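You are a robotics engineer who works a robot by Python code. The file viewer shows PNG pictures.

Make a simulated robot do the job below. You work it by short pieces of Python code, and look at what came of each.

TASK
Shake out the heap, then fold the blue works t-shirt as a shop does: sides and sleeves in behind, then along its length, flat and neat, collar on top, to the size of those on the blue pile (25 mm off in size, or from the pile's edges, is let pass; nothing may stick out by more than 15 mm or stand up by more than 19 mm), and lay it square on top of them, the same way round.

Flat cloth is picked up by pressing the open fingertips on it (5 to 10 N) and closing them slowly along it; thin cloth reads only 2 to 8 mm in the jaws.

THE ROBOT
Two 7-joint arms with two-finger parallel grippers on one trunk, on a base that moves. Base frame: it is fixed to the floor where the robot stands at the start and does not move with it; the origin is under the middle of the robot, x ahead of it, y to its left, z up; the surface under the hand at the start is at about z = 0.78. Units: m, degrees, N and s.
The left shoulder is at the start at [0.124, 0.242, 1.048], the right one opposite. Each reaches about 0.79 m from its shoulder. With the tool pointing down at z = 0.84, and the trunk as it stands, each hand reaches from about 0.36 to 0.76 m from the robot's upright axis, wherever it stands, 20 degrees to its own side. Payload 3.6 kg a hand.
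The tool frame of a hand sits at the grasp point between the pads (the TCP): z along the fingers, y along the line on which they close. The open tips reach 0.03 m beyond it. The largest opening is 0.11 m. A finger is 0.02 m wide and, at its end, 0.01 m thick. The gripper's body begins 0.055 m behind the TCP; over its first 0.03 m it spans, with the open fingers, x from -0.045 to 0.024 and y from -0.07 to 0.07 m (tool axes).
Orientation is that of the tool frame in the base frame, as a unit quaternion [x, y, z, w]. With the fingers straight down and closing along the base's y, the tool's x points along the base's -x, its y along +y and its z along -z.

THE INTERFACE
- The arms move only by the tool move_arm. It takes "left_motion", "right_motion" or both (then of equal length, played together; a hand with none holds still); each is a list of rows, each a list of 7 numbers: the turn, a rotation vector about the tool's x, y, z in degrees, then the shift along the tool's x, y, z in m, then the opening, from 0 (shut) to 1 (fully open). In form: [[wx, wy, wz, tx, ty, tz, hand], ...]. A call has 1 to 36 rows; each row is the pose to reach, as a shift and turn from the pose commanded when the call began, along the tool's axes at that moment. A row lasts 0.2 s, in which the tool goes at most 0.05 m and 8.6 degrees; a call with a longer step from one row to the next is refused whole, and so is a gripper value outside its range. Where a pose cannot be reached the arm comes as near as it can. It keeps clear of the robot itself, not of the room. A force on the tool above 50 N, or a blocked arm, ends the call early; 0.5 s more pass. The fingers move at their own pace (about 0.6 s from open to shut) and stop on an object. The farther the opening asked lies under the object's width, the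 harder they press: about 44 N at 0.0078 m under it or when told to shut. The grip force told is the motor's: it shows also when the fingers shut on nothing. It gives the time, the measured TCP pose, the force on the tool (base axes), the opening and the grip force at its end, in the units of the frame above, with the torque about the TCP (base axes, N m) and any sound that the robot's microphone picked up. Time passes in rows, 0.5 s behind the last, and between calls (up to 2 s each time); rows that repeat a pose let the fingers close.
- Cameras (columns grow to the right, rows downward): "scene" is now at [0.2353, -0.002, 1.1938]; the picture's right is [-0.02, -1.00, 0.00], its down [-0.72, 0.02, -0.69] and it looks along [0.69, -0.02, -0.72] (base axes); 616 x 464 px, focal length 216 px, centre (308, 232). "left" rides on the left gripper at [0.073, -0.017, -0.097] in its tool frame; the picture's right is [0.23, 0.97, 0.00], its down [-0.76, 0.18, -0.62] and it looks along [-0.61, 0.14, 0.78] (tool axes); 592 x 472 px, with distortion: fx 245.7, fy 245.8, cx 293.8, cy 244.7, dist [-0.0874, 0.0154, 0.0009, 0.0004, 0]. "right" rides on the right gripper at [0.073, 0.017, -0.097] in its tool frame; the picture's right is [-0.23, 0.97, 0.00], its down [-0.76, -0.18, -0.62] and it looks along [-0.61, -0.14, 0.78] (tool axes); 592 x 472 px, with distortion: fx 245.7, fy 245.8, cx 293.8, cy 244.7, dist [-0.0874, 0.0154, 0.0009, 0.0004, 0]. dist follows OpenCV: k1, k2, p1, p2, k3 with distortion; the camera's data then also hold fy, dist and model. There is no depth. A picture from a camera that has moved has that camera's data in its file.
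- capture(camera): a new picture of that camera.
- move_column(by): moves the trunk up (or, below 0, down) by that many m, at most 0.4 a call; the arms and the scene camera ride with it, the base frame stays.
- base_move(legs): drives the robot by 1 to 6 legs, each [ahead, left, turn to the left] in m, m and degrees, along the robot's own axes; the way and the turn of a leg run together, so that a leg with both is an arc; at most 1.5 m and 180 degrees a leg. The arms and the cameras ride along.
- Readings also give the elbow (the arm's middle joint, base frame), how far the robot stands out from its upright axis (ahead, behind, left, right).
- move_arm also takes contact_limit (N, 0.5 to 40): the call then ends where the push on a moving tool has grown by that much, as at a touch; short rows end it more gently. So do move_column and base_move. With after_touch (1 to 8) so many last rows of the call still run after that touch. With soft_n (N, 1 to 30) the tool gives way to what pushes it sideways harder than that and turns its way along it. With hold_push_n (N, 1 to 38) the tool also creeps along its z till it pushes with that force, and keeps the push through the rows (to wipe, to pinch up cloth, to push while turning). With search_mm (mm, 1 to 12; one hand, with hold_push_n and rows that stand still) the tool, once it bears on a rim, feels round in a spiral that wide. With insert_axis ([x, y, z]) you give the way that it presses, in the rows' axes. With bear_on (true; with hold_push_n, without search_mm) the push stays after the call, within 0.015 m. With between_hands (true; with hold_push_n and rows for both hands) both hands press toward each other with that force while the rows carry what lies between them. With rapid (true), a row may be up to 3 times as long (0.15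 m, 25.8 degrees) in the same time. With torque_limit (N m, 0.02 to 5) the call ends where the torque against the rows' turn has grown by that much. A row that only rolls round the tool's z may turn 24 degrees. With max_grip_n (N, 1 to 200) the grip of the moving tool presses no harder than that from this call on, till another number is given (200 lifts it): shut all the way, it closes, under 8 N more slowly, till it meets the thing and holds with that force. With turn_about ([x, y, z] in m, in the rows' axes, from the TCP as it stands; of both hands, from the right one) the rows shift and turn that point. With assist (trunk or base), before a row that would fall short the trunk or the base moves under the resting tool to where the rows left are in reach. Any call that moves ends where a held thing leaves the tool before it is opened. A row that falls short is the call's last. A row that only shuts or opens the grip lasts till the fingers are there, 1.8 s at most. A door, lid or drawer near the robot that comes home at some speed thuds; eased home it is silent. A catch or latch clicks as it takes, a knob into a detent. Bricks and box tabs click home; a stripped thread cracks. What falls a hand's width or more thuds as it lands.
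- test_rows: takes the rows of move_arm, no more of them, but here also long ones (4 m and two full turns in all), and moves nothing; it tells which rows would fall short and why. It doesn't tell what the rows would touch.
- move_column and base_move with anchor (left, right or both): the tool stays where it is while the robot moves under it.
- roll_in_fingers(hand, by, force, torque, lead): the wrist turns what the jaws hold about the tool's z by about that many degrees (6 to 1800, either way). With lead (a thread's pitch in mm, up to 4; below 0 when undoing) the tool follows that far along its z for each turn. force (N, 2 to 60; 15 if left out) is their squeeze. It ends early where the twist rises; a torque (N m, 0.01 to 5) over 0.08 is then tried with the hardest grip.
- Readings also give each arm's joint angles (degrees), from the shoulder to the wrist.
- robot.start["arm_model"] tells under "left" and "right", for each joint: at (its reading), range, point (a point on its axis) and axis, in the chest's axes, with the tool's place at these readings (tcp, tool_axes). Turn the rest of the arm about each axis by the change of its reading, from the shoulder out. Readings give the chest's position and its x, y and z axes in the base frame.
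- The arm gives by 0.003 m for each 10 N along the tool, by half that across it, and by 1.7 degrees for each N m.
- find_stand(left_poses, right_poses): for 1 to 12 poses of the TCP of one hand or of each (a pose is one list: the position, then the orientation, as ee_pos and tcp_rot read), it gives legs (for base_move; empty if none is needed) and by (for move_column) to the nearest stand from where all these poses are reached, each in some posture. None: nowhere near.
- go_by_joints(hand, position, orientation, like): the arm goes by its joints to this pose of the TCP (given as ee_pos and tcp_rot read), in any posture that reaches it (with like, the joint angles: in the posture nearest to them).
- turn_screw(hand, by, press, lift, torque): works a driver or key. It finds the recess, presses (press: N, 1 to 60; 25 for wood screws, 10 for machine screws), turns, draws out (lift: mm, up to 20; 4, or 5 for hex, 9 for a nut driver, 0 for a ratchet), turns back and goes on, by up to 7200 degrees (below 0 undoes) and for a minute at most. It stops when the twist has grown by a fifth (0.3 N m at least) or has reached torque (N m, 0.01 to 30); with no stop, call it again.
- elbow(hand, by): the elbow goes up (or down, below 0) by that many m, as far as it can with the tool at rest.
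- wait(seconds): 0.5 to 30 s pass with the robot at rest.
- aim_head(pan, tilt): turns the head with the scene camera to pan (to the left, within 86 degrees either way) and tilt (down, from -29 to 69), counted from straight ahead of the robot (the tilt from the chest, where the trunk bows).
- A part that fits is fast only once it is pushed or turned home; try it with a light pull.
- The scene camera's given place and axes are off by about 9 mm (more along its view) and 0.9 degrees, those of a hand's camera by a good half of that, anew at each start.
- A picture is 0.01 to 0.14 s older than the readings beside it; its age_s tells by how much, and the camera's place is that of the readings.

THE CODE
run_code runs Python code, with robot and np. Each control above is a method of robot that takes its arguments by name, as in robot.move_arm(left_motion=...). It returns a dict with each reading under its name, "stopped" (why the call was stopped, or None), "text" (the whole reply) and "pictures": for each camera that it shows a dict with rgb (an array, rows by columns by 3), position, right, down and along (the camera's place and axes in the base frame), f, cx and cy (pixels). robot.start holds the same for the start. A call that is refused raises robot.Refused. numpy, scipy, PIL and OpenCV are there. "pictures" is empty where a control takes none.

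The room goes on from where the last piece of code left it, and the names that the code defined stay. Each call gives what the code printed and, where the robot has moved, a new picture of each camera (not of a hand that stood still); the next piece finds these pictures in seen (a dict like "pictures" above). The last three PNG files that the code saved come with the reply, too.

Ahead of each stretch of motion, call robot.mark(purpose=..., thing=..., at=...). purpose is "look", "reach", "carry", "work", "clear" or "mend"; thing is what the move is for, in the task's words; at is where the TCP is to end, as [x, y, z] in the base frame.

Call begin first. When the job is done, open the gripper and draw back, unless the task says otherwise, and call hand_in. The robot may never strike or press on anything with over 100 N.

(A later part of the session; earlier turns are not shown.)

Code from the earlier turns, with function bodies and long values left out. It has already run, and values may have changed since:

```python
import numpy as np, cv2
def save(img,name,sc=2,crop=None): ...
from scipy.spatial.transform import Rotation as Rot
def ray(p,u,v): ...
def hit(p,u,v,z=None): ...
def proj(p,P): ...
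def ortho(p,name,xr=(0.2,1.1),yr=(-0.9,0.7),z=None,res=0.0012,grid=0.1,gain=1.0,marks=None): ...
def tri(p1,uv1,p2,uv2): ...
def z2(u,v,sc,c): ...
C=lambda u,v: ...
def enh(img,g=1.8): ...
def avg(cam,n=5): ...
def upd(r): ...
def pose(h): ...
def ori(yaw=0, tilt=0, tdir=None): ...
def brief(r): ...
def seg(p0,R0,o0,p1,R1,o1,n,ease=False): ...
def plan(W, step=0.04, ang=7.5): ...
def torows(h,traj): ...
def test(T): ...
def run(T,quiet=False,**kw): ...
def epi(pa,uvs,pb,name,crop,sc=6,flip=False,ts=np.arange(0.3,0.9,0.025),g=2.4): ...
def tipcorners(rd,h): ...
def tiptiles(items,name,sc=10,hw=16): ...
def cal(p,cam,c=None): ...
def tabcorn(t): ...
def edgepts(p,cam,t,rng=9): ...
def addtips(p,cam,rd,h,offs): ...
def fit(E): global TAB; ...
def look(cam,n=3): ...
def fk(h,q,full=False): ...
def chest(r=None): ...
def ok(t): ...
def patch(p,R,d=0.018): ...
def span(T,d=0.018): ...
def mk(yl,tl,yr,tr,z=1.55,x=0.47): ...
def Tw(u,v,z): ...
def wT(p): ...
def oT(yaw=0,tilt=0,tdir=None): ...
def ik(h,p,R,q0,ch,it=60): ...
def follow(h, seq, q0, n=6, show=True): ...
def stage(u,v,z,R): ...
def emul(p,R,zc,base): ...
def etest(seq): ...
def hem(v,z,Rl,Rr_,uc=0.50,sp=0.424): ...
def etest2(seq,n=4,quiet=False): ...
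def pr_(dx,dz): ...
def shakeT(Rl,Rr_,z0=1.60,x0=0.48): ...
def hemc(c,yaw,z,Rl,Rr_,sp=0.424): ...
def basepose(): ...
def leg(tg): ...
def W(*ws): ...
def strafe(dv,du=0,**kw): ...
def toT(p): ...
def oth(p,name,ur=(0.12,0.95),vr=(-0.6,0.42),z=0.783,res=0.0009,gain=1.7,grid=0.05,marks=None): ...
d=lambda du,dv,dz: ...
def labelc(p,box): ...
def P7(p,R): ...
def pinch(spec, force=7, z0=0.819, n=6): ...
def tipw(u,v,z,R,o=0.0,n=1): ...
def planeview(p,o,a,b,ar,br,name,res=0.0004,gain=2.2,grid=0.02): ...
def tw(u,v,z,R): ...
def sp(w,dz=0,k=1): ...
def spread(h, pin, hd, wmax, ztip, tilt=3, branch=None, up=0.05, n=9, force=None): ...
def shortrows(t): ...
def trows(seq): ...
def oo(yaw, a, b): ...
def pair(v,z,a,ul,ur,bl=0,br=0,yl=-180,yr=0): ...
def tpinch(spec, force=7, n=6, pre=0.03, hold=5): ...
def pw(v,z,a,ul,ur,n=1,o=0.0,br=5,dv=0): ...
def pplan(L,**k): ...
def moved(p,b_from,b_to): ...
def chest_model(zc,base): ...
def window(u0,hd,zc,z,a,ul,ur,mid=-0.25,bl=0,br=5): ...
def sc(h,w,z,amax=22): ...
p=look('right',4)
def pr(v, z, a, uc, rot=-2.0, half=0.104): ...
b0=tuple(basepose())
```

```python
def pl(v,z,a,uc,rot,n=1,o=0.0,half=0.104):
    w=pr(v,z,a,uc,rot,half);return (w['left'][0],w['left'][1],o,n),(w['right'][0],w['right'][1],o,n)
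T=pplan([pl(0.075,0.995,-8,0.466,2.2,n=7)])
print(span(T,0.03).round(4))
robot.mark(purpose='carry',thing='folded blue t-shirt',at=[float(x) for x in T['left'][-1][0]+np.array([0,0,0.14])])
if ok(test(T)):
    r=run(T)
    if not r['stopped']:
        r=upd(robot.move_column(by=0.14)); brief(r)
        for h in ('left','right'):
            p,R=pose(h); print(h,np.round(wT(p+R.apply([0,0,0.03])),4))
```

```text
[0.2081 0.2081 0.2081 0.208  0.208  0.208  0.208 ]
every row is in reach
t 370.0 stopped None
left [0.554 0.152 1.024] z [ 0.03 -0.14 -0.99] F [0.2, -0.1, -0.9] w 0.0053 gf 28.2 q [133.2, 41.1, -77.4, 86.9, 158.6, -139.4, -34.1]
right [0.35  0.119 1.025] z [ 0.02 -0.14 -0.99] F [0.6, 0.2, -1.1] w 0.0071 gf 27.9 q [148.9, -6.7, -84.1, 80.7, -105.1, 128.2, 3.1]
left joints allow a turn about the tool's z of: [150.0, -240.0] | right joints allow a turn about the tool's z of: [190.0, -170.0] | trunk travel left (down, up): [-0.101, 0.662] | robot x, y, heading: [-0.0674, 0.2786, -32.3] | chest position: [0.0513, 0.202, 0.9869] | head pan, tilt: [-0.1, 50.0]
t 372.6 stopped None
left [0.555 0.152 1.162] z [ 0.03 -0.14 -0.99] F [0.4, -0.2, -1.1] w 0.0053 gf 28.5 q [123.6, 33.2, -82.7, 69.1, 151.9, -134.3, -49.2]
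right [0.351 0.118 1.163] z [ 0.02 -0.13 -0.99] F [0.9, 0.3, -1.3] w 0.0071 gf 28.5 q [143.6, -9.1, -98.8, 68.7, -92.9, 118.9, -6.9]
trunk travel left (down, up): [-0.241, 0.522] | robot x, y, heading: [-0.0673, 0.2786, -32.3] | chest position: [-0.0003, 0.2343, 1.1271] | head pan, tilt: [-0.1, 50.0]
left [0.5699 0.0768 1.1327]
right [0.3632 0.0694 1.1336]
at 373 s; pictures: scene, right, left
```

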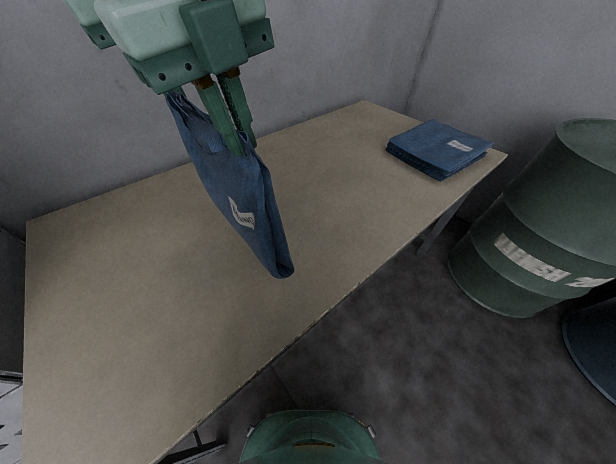

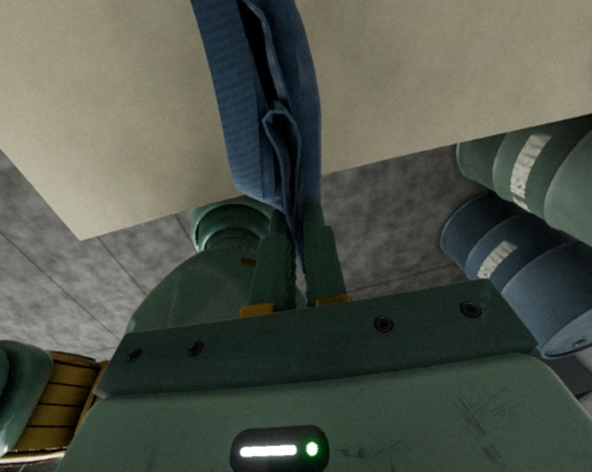

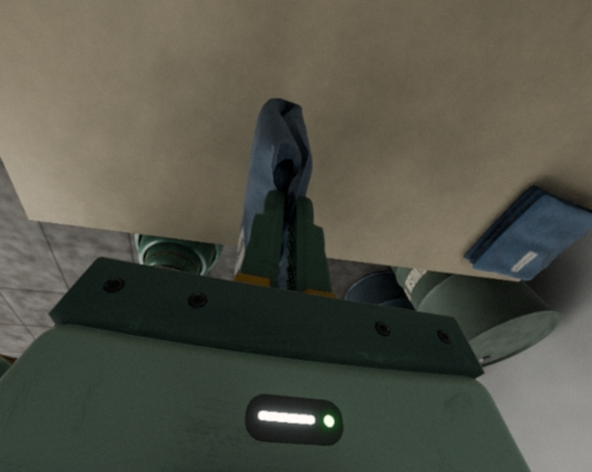

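```python
PS=look('scene',4); save(enh(PS['rgb'],2.0),'scene.png',4.5,crop=(140,70,340,290))
PL=look('left',4); save(enh(PL['rgb'],2.2),'left.png',4.5,crop=(200,80,380,300))
PR=look('right',4); save(enh(PR['rgb'],2.2),'right.png',3.3,crop=(150,0,400,300))
```

```text
at 374 s; pictures: scene.png, left.png, right.png
```

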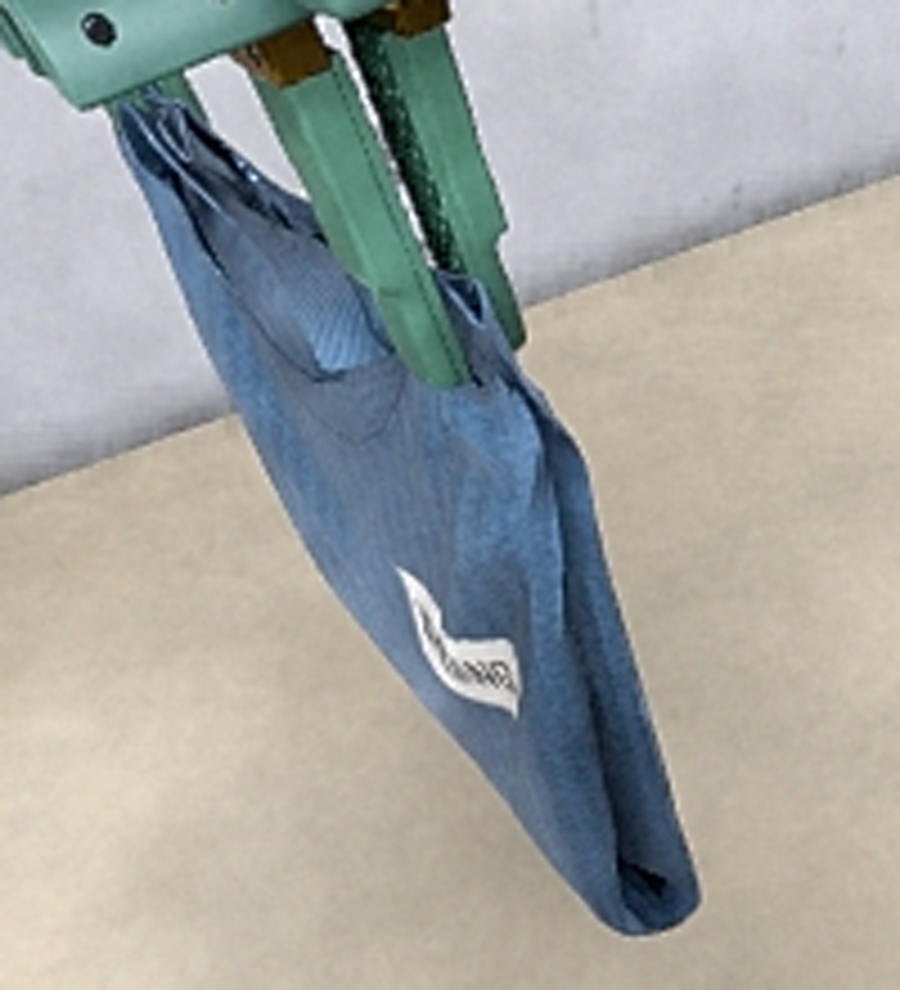

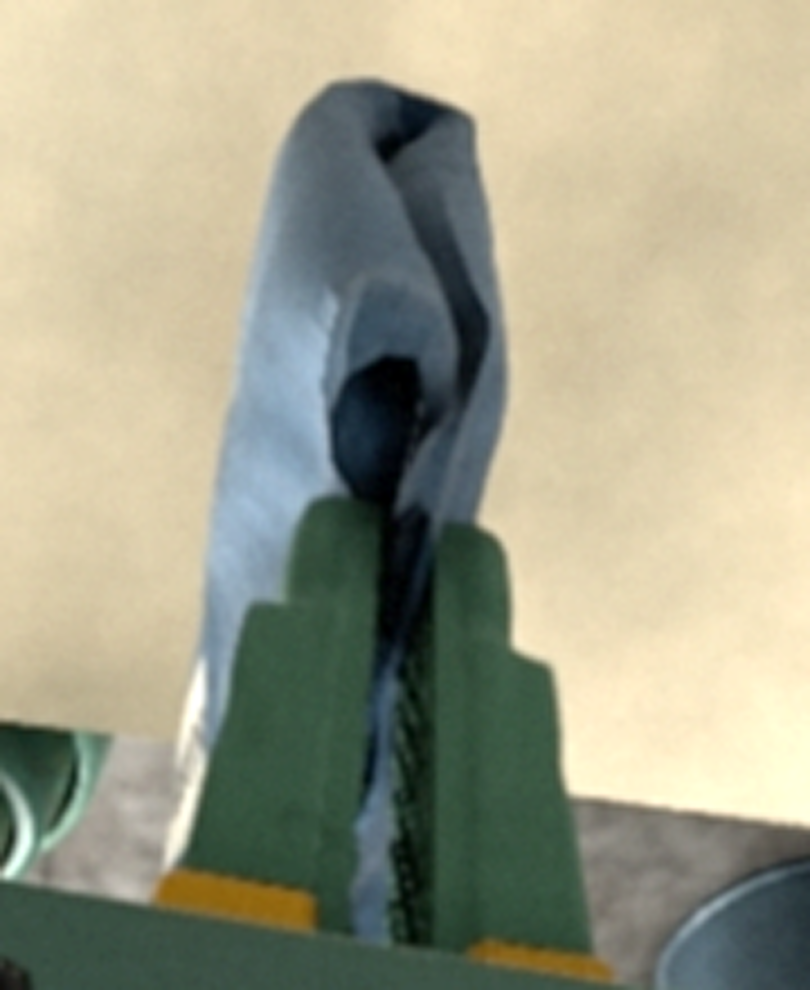

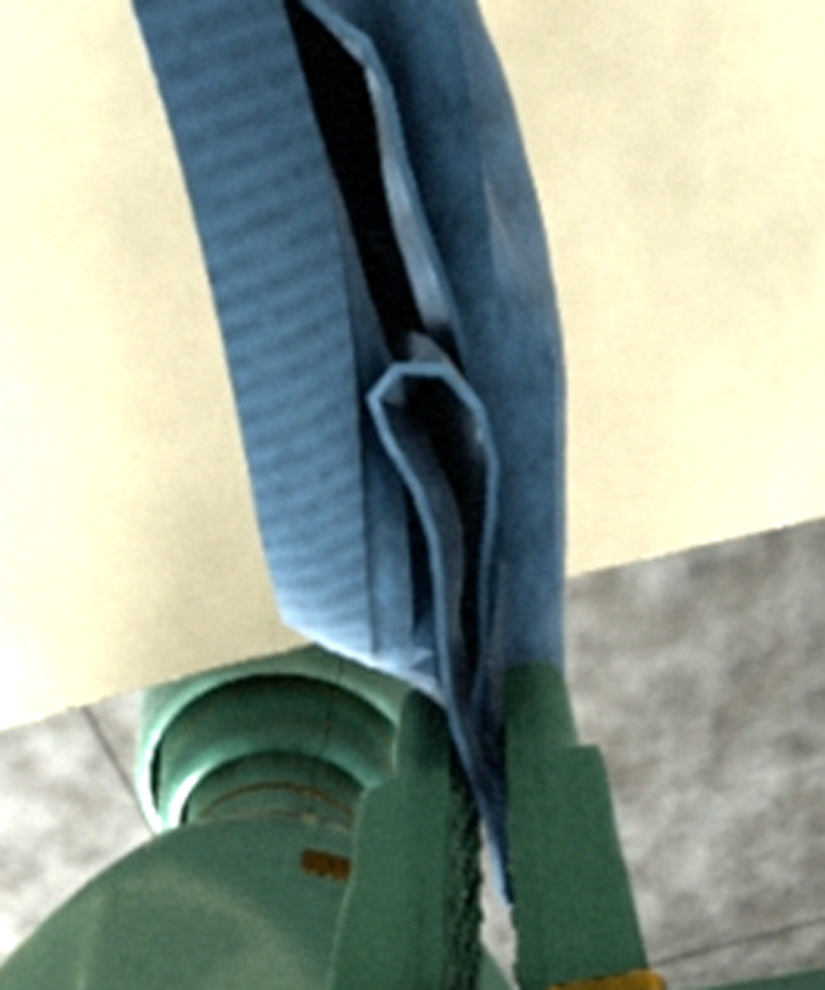

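```python
def hitp(p,uv,axis,val):
    q=toT(p);d=wT(ray(p,*uv)[0]);o=np.array(q['position']);t=(val-o[axis])/d[axis];return o+t*d
print(toT(PS)['position'])
for v in (0.06,0.07,0.08): print('near bottom',hitp(PS,(284.4,277.8),1,v).round(3))
for u in (0.33,0.34,0.35): print('near bottom',hitp(PS,(284.4,277.8),0,u).round(3))
for u in (0.60,0.61,0.62): print('far bottom',hitp(PL,(282.2,97.8),0,u).round(3))
oth(PS,'a.png',ur=(0.22,0.68),vr=(-1.05,-0.55),z=0.837,res=0.0006)
oth(PL,'b.png',ur=(0.22,0.68),vr=(-1.05,-0.55),z=0.837,res=0.0006)
```

```text
[0.12638267 0.16349337 1.26719442]
near bottom [0.331 0.06  0.844]
near bottom [0.312 0.07  0.884]
near bottom [0.292 0.08  0.925]
near bottom [0.33  0.061 0.846]
near bottom [0.34  0.056 0.826]
near bottom [0.35  0.051 0.805]
far bottom [0.6   0.072 0.945]
far bottom [0.61  0.082 1.022]
far bottom [0.62  0.091 1.1  ]
at 374 s; pictures: a.png, b.png
```

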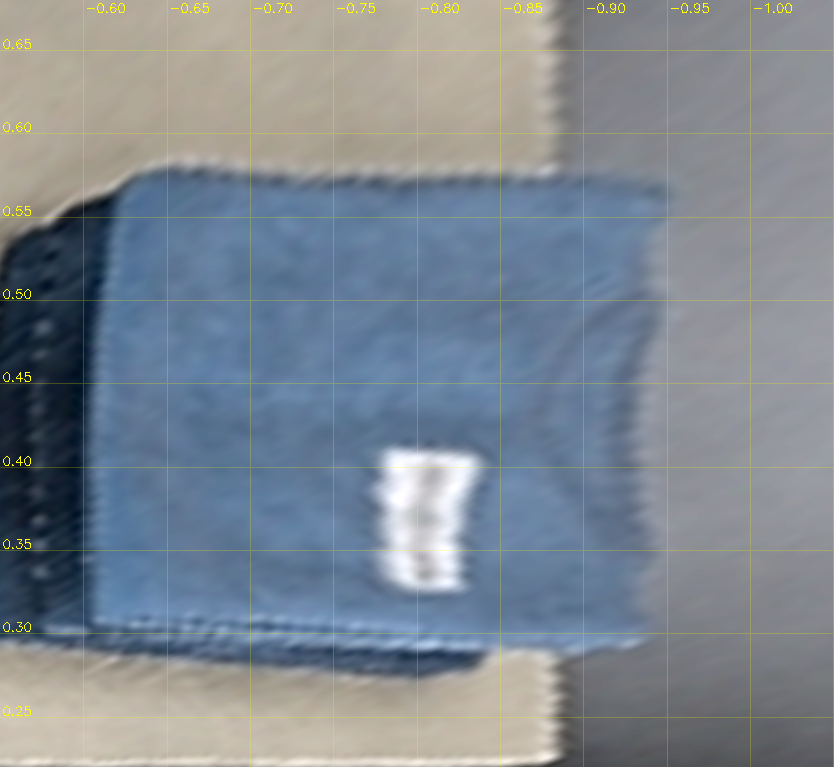

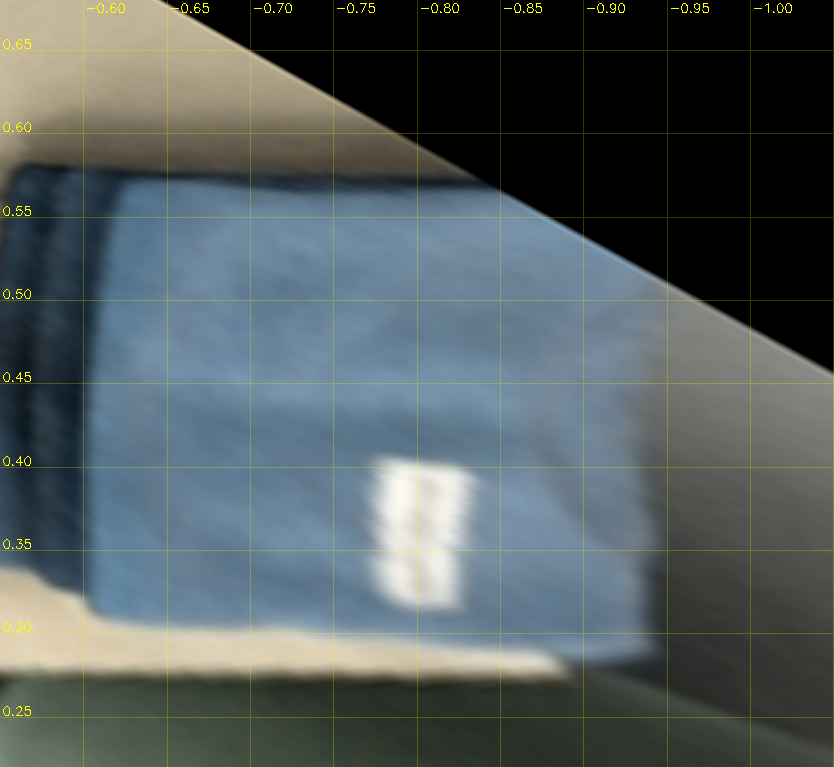

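```python
b0=tuple(basepose());zc=1.127
def basefor(uc,v,hd,uc0,v0):
    b=np.array(b0);rel=np.array([uc0-b[0],v0-b[1]]);th=np.radians(hd-b[2])
    rr=np.array([rel[0]*np.cos(th)-rel[1]*np.sin(th),rel[0]*np.sin(th)+rel[1]*np.cos(th)])
    return (uc-rr[0],v-rr[1],hd)
for vv in (0.073,0.11,0.14):
    b1=basefor(0.442,-0.612,b0[2]-4.2,0.466,vv)
    for b2 in ((0.0,-0.565,-55),(0.0,-0.57,-53)):
        vm=max(-0.76,b1[1]-0.33);zm=1.05 if vm>-0.73 else 1.025
        seq=[(zc,b0,pr(vv,1.153,-10,0.466,2.2),2),(zc,b1,pr(-0.612,1.153,-10,0.442),1),(zc,b1,pr(-0.635,1.12,-5,0.441),2),(zc,b1,pr(vm,zm,8,0.437),5),
             (zc,b2,pr(vm,zm,8,0.437),6),(zc,b2,pr(-0.84,0.95,22,0.435),6),(zc,b2,pr(-0.90,0.865,33,0.433),6),(zc,b2,pr(-0.945,0.865,20,0.432),4),(zc,b2,pr(-0.95,0.93,10,0.432),3)]
        print(vv,np.round(b1,3),round(vm,3),b2,shortrows(trows(seq)))
```

```text
0.073 [-3.9000e-02 -3.6400e-01 -4.3663e+01] -0.694 (0.0, -0.565, -55) {'left': ([], ''), 'right': ([], '')}
0.073 [-3.9000e-02 -3.6400e-01 -4.3663e+01] -0.694 (0.0, -0.57, -53) {'left': ([], ''), 'right': ([], '')}
0.11 [-4.2000e-02 -4.0100e-01 -4.3663e+01] -0.731 (0.0, -0.565, -55) {'left': ([], ''), 'right': ([], '')}
0.11 [-4.2000e-02 -4.0100e-01 -4.3663e+01] -0.731 (0.0, -0.57, -53) {'left': ([], ''), 'right': ([], '')}
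0.14 [ -0.044  -0.431 -43.663] -0.76 (0.0, -0.565, -55) {'left': ([], ''), 'right': ([], '')}
0.14 [ -0.044  -0.431 -43.663] -0.76 (0.0, -0.57, -53) {'left': ([], ''), 'right': ([], '')}
at 374 s; pictures: scene
```

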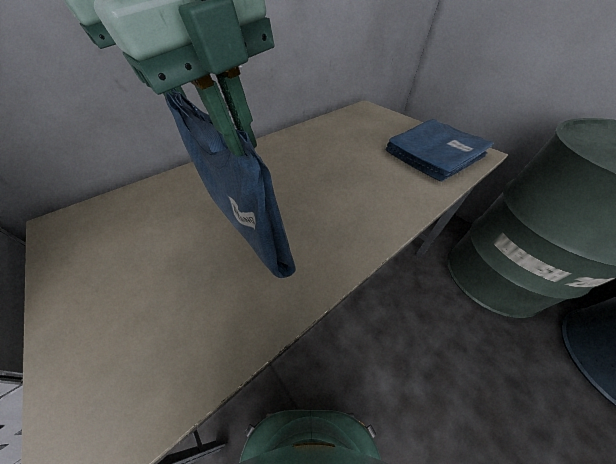

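```python
vv=0.10
T=pplan([pl(vv,1.155,-10,0.466,2.2,n=3)])
b1=basefor(0.442,-0.606,b0[2]-4.2,0.466,vv);print(b1)
robot.mark(purpose='carry',thing='folded blue t-shirt',at=[float(x) for x in pr(-0.606,1.155,-10,0.442)['left'][0]])
if ok(test(T)):
    r=run(T,quiet=True)
    if not r['stopped']:
        r=upd(robot.base_move(legs=[leg(list(b1))])); brief(r); print(basepose())
        for h in ('left','right'):
            p,R=pose(h); print(h,np.round(wT(p+R.apply([0,0,0.03])),4))
```

```text
(np.float64(-0.04116416252301086), np.float64(-0.385203736180738), np.float64(-43.66261372488492))
every row is in reach
t 381.8 stopped None
left [ 0.604 -0.528  1.186] z [ 0.01 -0.17 -0.99] F [0.1, -0.2, -0.8] w 0.0055 gf 27.9 q [127.0, 37.4, -83.4, 71.6, 156.7, -136.4, -47.6]
right [ 0.396 -0.546  1.185] z [ 0.02 -0.17 -0.99] F [0.4, 0.3, -1.1] w 0.0071 gf 28.9 q [147.7, -13.7, -98.4, 64.0, -92.5, 122.6, -9.0]
trunk travel left (down, up): [-0.241, 0.522] | robot x, y, heading: [-0.0021, -0.3877, -36.8] | chest position: [0.058, -0.4303, 1.1273] | head pan, tilt: [-0.1, 50.0]
[ -0.05042431  -0.38441265 -43.96261372]
left [ 0.5327 -0.6041  1.1563]
right [ 0.3249 -0.5958  1.1555]
at 382 s; pictures: scene, right, left
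```

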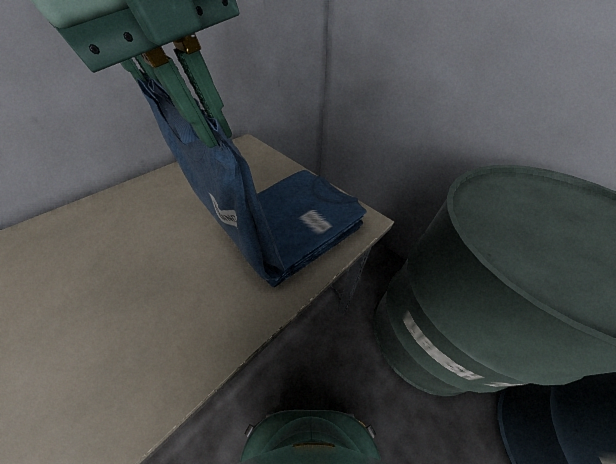

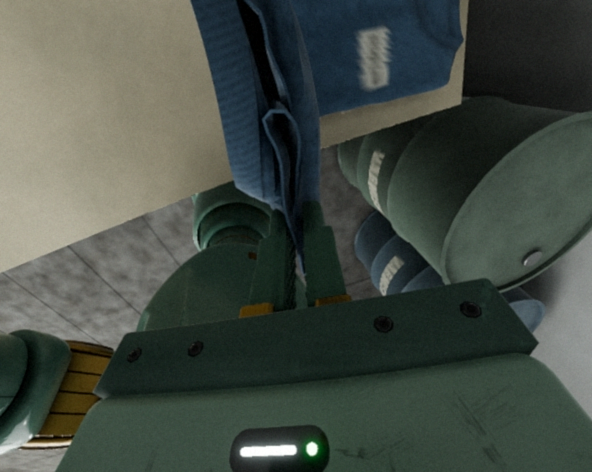

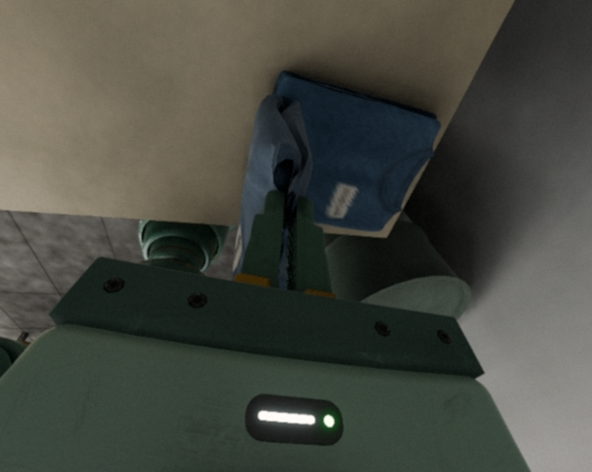

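```python
PS=look('scene',4);PL=look('left',4);PR=look('right',4)
PILE0={'scene':PS,'left':PL,'right':PR}
for p,n in ((PS,'a.png'),(PL,'b.png'),(PR,'c.png')):
    oth(p,n,ur=(0.22,0.68),vr=(-1.05,-0.53),z=0.837,res=0.0006,gain=2.2)
```

```text
at 383 s; pictures: a.png, b.png, c.png
```

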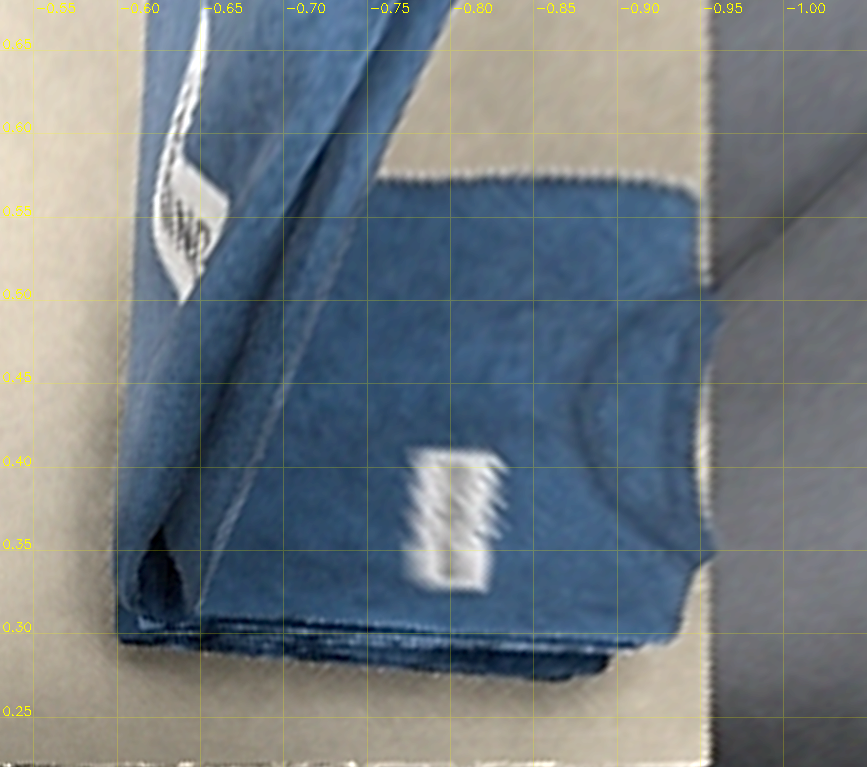

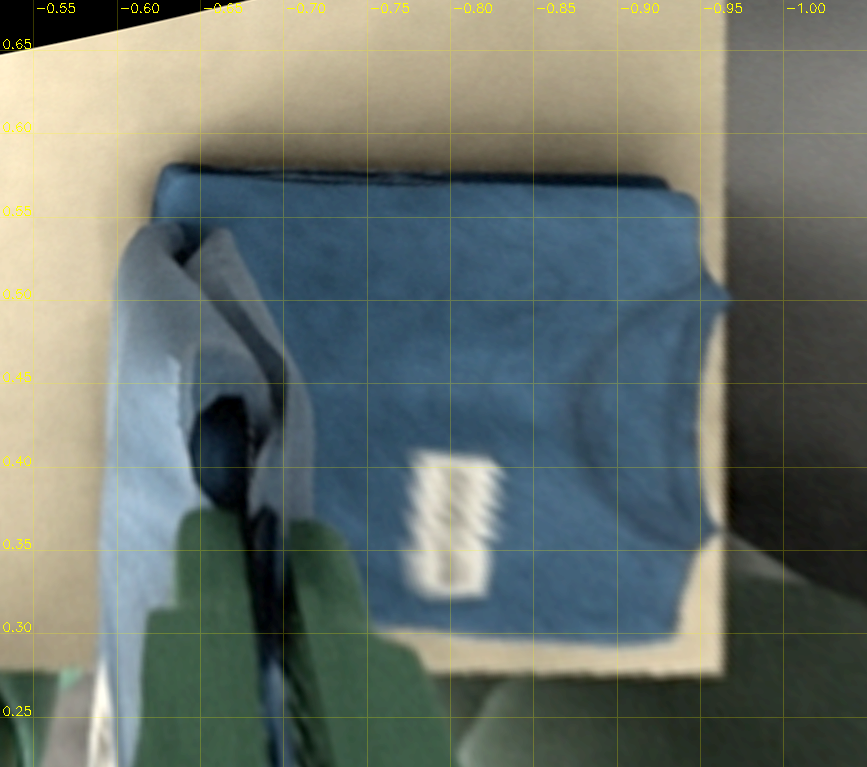

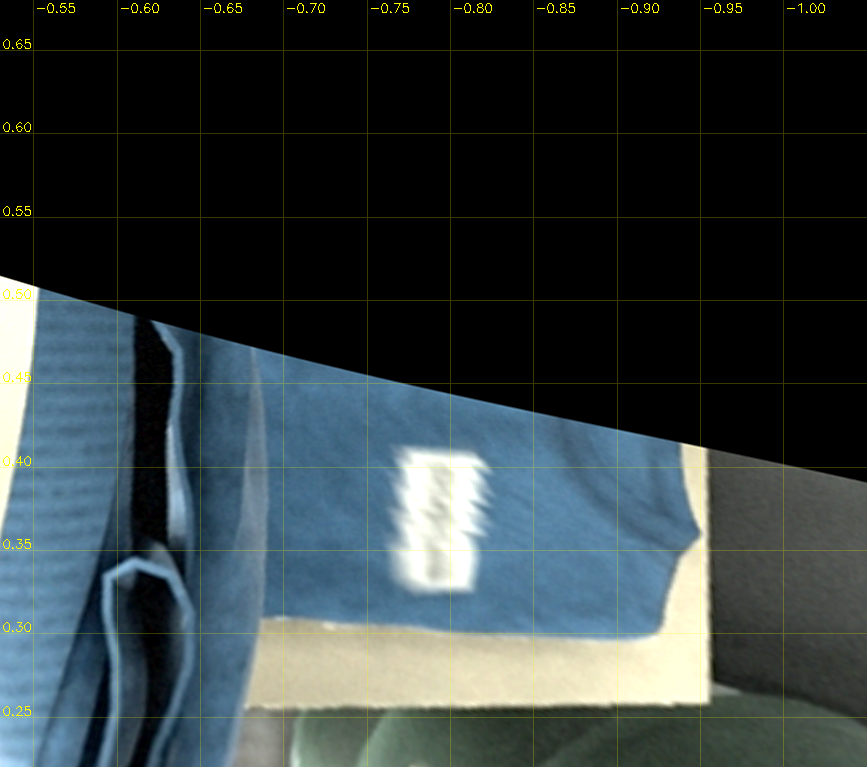

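```python
for p in (PS,PL,PR): print(np.round(toT(p)['position'],3))
save(enh(PS['rgb'],2.5),'a.png',7,crop=(220,190,340,300))
save(enh(PL['rgb'],2.5),'b.png',7,crop=(230,55,350,165))
```

```text
[ 0.096 -0.511  1.267]
[ 0.608 -0.572  1.282]
[ 0.403 -0.593  1.283]
at 383 s; pictures: a.png, b.png
```

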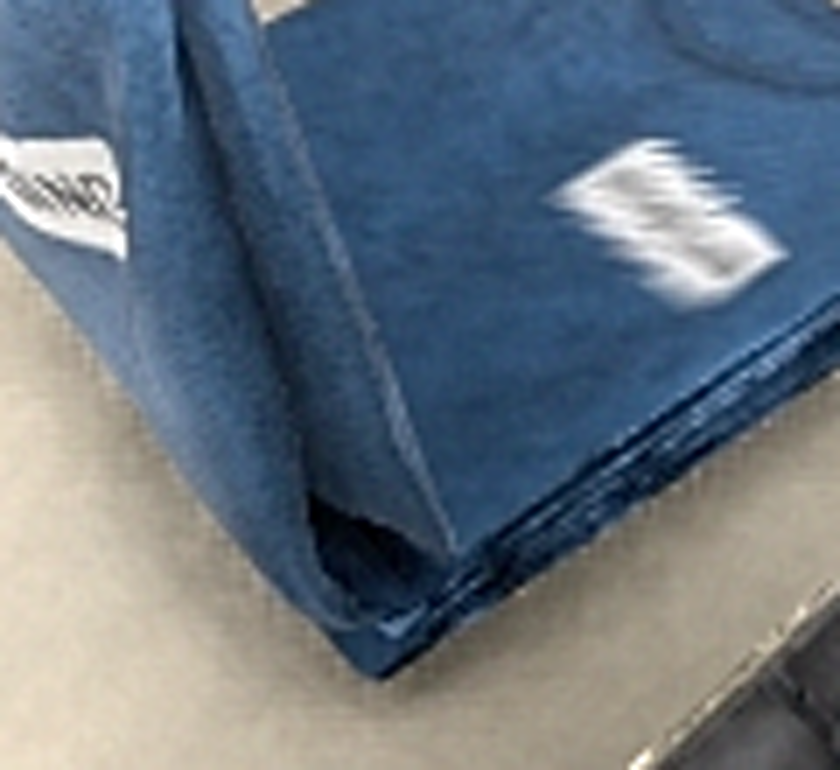

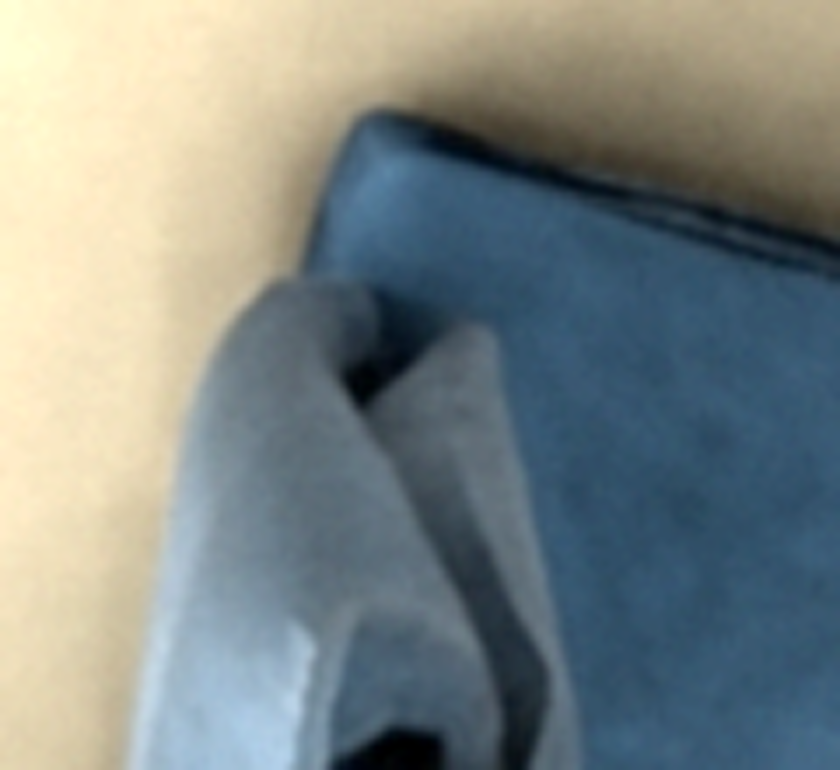

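```python
ROT=-2.6
T=pplan([pl(-0.582,1.150,-9,0.450,ROT,n=3),pl(-0.584,1.134,-7,0.450,ROT,n=3),pl(-0.62,1.122,-4,0.447,ROT,n=2),pl(-0.67,1.093,1,0.443,ROT,n=3),pl(-0.722,1.052,7,0.440,ROT,n=4)],step=0.03)
print(len(T['left']),span(T,0.03).round(4))
robot.mark(purpose='carry',thing='folded blue t-shirt',at=[float(x) for x in pr(-0.906,0.865,33,0.431,ROT)['left'][0]])
if ok(test(T)):
    r=run(T)
    PS=look('scene',3);PL=look('left',3);PR=look('right',3)
    for p,n in ((PS,'a.png'),(PL,'b.png'),(PR,'c.png')):
        oth(p,n,ur=(0.22,0.68),vr=(-1.05,-0.53),z=0.848,res=0.0006,gain=2.2)
```

```text
15 [0.208 0.208 0.208 0.208 0.208 0.208 0.208 0.208 0.208 0.208 0.208 0.208
 0.208 0.208 0.208]
left hand would fall short: row 15 (row 15: the arm is stretched; short by 0.019 m and 2.0 degrees; no clear posture reaches the last pose from here; it does with the base 0.1 m ahead and 0.0 to the left; it does with the tool turned by [2.0, -30.0, -4.0] degrees about the base axes; with assist the robot looks for a place from which the rows are in reach)
at 383 s; pictures: scene
```

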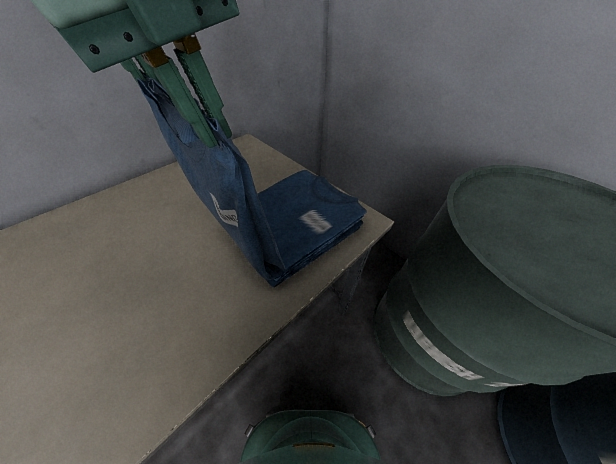

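```python
b1=tuple(basepose());zc=1.127
for b2 in ((0.0,-0.565,-55),(0.0,-0.57,-53),(0.0,-0.56,-54)):
    seq=[(zc,b1,pr(-0.584,1.134,-7,0.450,ROT),2),(zc,b1,pr(-0.708,1.064,2,0.441,ROT),5),
         (zc,b2,pr(-0.708,1.064,2,0.441,ROT),8),(zc,b2,pr(-0.84,0.95,22,0.435,ROT),6),(zc,b2,pr(-0.91,0.865,33,0.431,ROT),6),(zc,b2,pr(-0.955,0.865,20,0.430,ROT),4),(zc,b2,pr(-0.96,0.93,10,0.430,ROT),3)]
    print(b2,shortrows(trows(seq)))
T=pplan([pl(-0.582,1.150,-9,0.450,ROT,n=3),pl(-0.584,1.134,-7,0.450,ROT,n=3),pl(-0.62,1.122,-4,0.447,ROT,n=2),pl(-0.67,1.093,-1,0.443,ROT,n=3),pl(-0.708,1.064,2,0.441,ROT,n=4)],step=0.03)
if ok(test(T)):
    r=run(T)
    PS=look('scene',3);PL=look('left',3);PR=look('right',3)
    for p,n in ((PS,'a.png'),(PL,'b.png'),(PR,'c.png')):
        oth(p,n,ur=(0.22,0.68),vr=(-1.05,-0.53),z=0.848,res=0.0006,gain=2.2)
```

```text
(0.0, -0.565, -55) {'left': ([], ''), 'right': ([], '')}
(0.0, -0.57, -53) {'left': ([], ''), 'right': ([], '')}
(0.0, -0.56, -54) {'left': ([], ''), 'right': ([], '')}
every row is in reach
t 386.2 stopped None
left [ 0.629 -0.64   1.094] z [-0.    0.03 -1.  ] F [0.3, -0.1, -0.5] w 0.0052 gf 28.2 q [116.3, 6.8, -84.2, 29.3, 141.9, -137.8, -63.4]
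right [ 0.422 -0.657  1.094] z [-0.01  0.04 -1.  ] F [0.7, 0.6, -0.7] w 0.0071 gf 28.5 q [130.6, 2.0, -101.1, 71.8, -92.8, 108.7, -9.2]
left joints allow a turn about the tool's z of: [120.0, -240.0] | right joints allow a turn about the tool's z of: [180.0, -160.0] | trunk travel left (down, up): [-0.241, 0.522] | robot x, y, heading: [-0.0021, -0.3876, -36.8] | chest position: [0.0577, -0.4303, 1.1274] | head pan, tilt: [-0.1, 50.0]
at 387 s; pictures: scene, right, left, a.png, b.png, c.png
```

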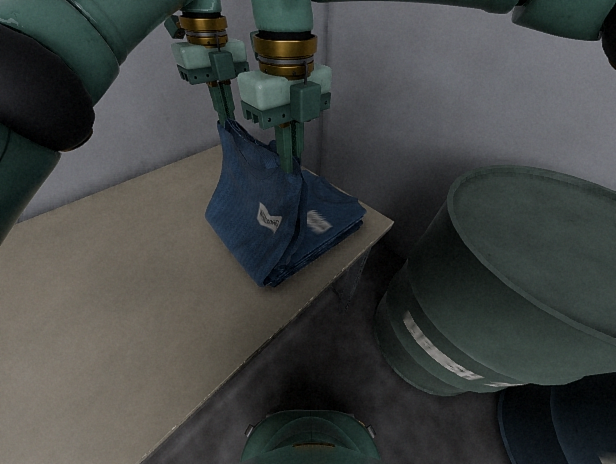

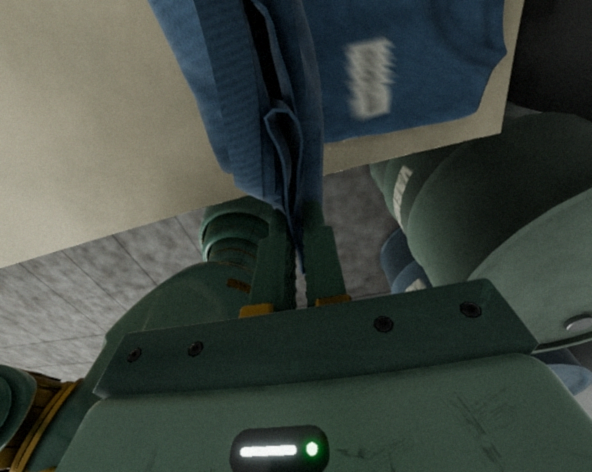

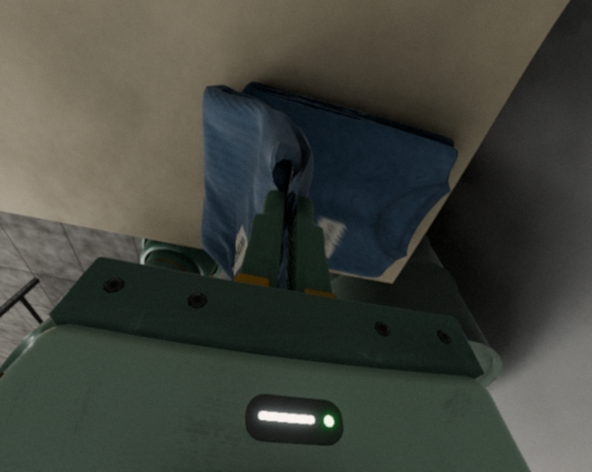

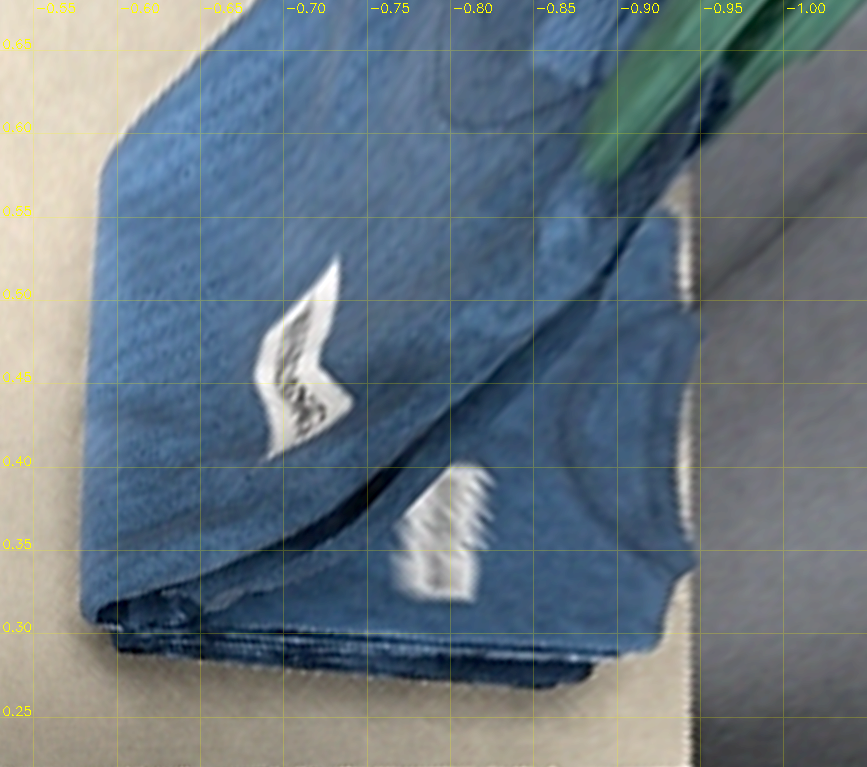

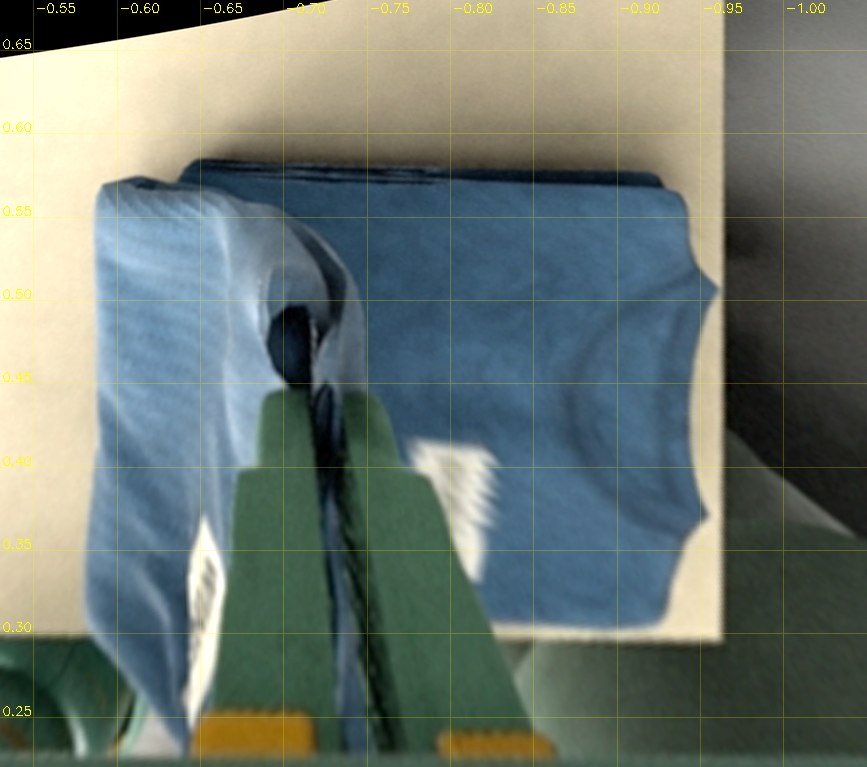

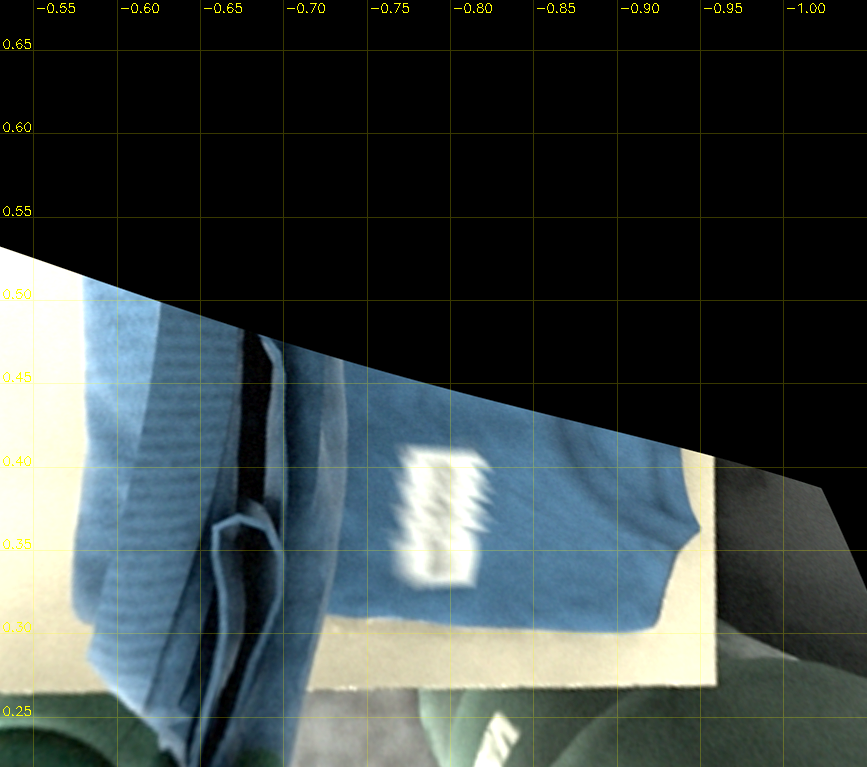

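```python
r=upd(robot.base_move(legs=[leg([0.0,-0.565,-54])],anchor='both')); brief(r); print(basepose())
for h in ('left','right'):
    p,R=pose(h); print(h,np.round(wT(p+R.apply([0,0,0.03])),4))
print({k:v for k,v in r.items() if 'elbow' in k or 'stands' in k})
PS=look('scene',3);PL=look('left',3);PR=look('right',3)
for p,n in ((PS,'a.png'),(PL,'b.png')):
    oth(p,n,ur=(0.22,0.68),vr=(-1.05,-0.53),z=0.843,res=0.0006,gain=2.2)
```

```text
t 391.6 stopped None
left [ 0.63  -0.639  1.094] z [-0.01  0.03 -1.  ] F [0.3, -0.5, -0.8] w 0.0052 gf 27.7 q [129.9, 66.0, -94.3, 107.4, 161.6, -139.6, -31.6]
right [ 0.423 -0.655  1.094] z [-0.    0.03 -1.  ] F [0.9, 0.0, -0.9] w 0.0071 gf 28.4 q [135.1, -20.6, -87.6, 76.6, -89.4, 104.9, 12.8]
trunk travel left (down, up): [-0.241, 0.523] | robot x, y, heading: [0.0691, -0.5646, -46.7] | chest position: [0.1229, -0.6119, 1.1271] | head pan, tilt: [-0.1, 50.0]
[-1.83686209e-03 -5.68809806e-01 -5.38626137e+01]
left [ 0.5452 -0.7115  1.0645]
right [ 0.3379 -0.7019  1.0642]
{'left_elbow': [0.603, -0.372, 1.194], 'right_elbow': [0.2209, -0.8678, 1.2789], 'stands out': [0.5, 0.32, 0.58, 0.31]}
at 392 s; pictures: scene, a.png, b.png
```

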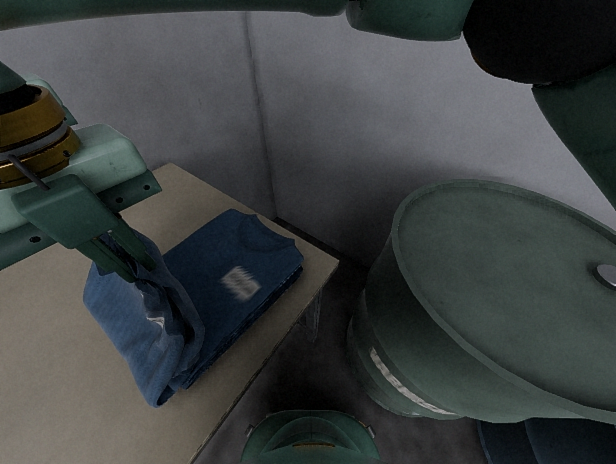

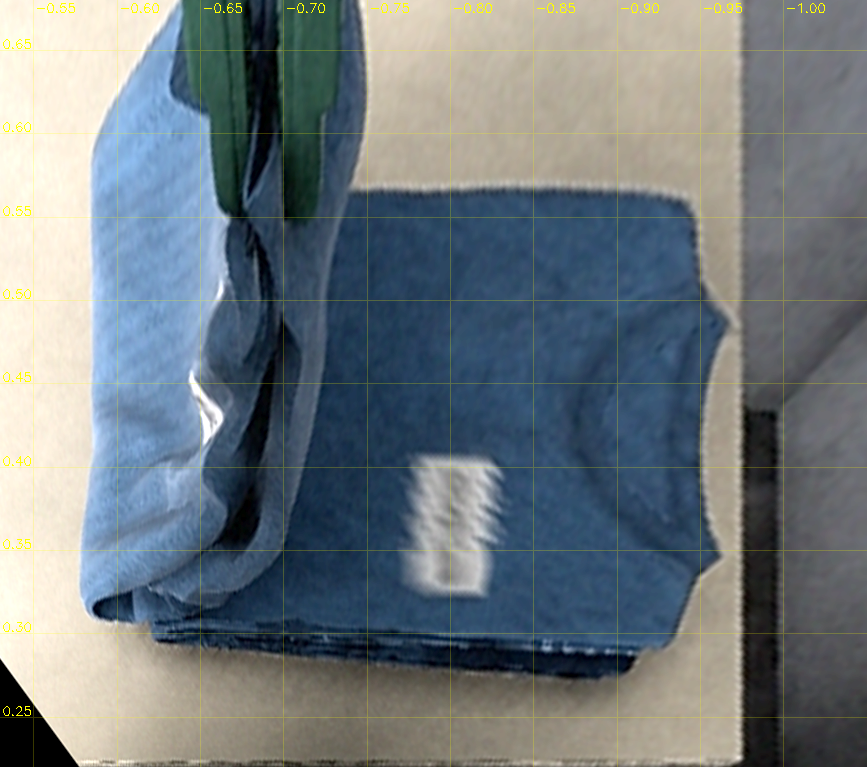

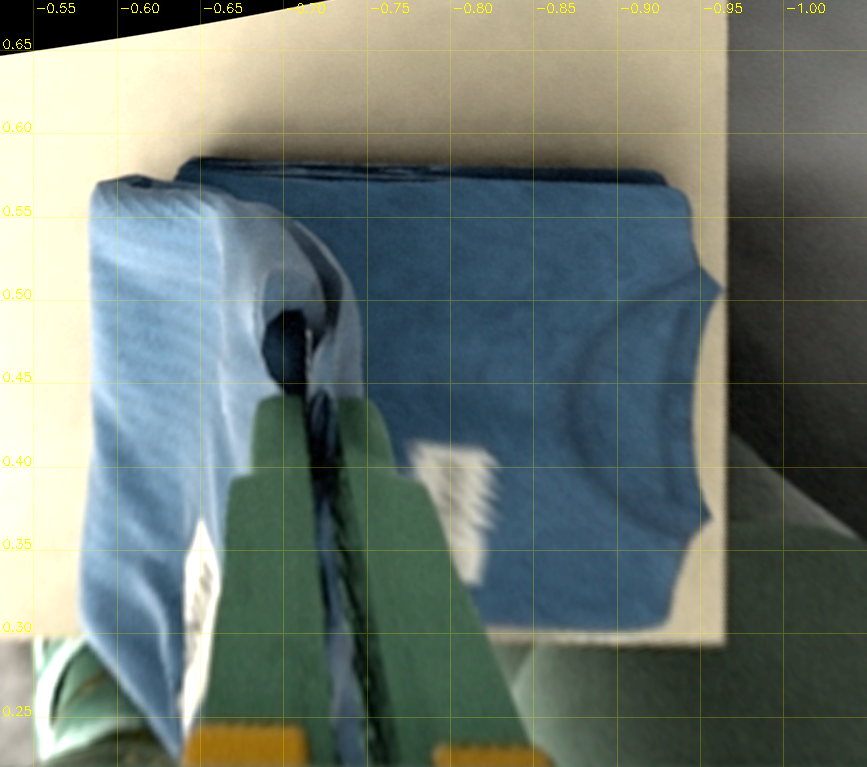

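```python
save(enh(PS['rgb'],2.6),'a.png',2)
for uv in ((275,218),(300,234),(340,262),(365,278)): print(uv,np.round(wT(hit(PS,*uv,z=0.0)),3))
for uv in ((395,215),(440,181),(405,275),(470,355),(560,405)): print('drum',uv,np.round(wT(hit(PS,*uv,z=0.88)),3))
```

```text
(275, 218) [ 1.047 -1.532  0.   ]
(300, 234) [ 0.782 -1.519  0.   ]
(340, 262) [ 0.41  -1.484  0.   ]
(365, 278) [ 0.217 -1.475  0.   ]
drum (395, 215) [ 0.17  -1.149  0.88 ]
drum (440, 181) [ 0.117 -1.36   0.88 ]
drum (405, 275) [ 0.09 -1.    0.88]
drum (470, 355) [-0.044 -0.923  0.88 ]
drum (560, 405) [-0.159 -0.93   0.88 ]
at 392 s; pictures: a.png
```

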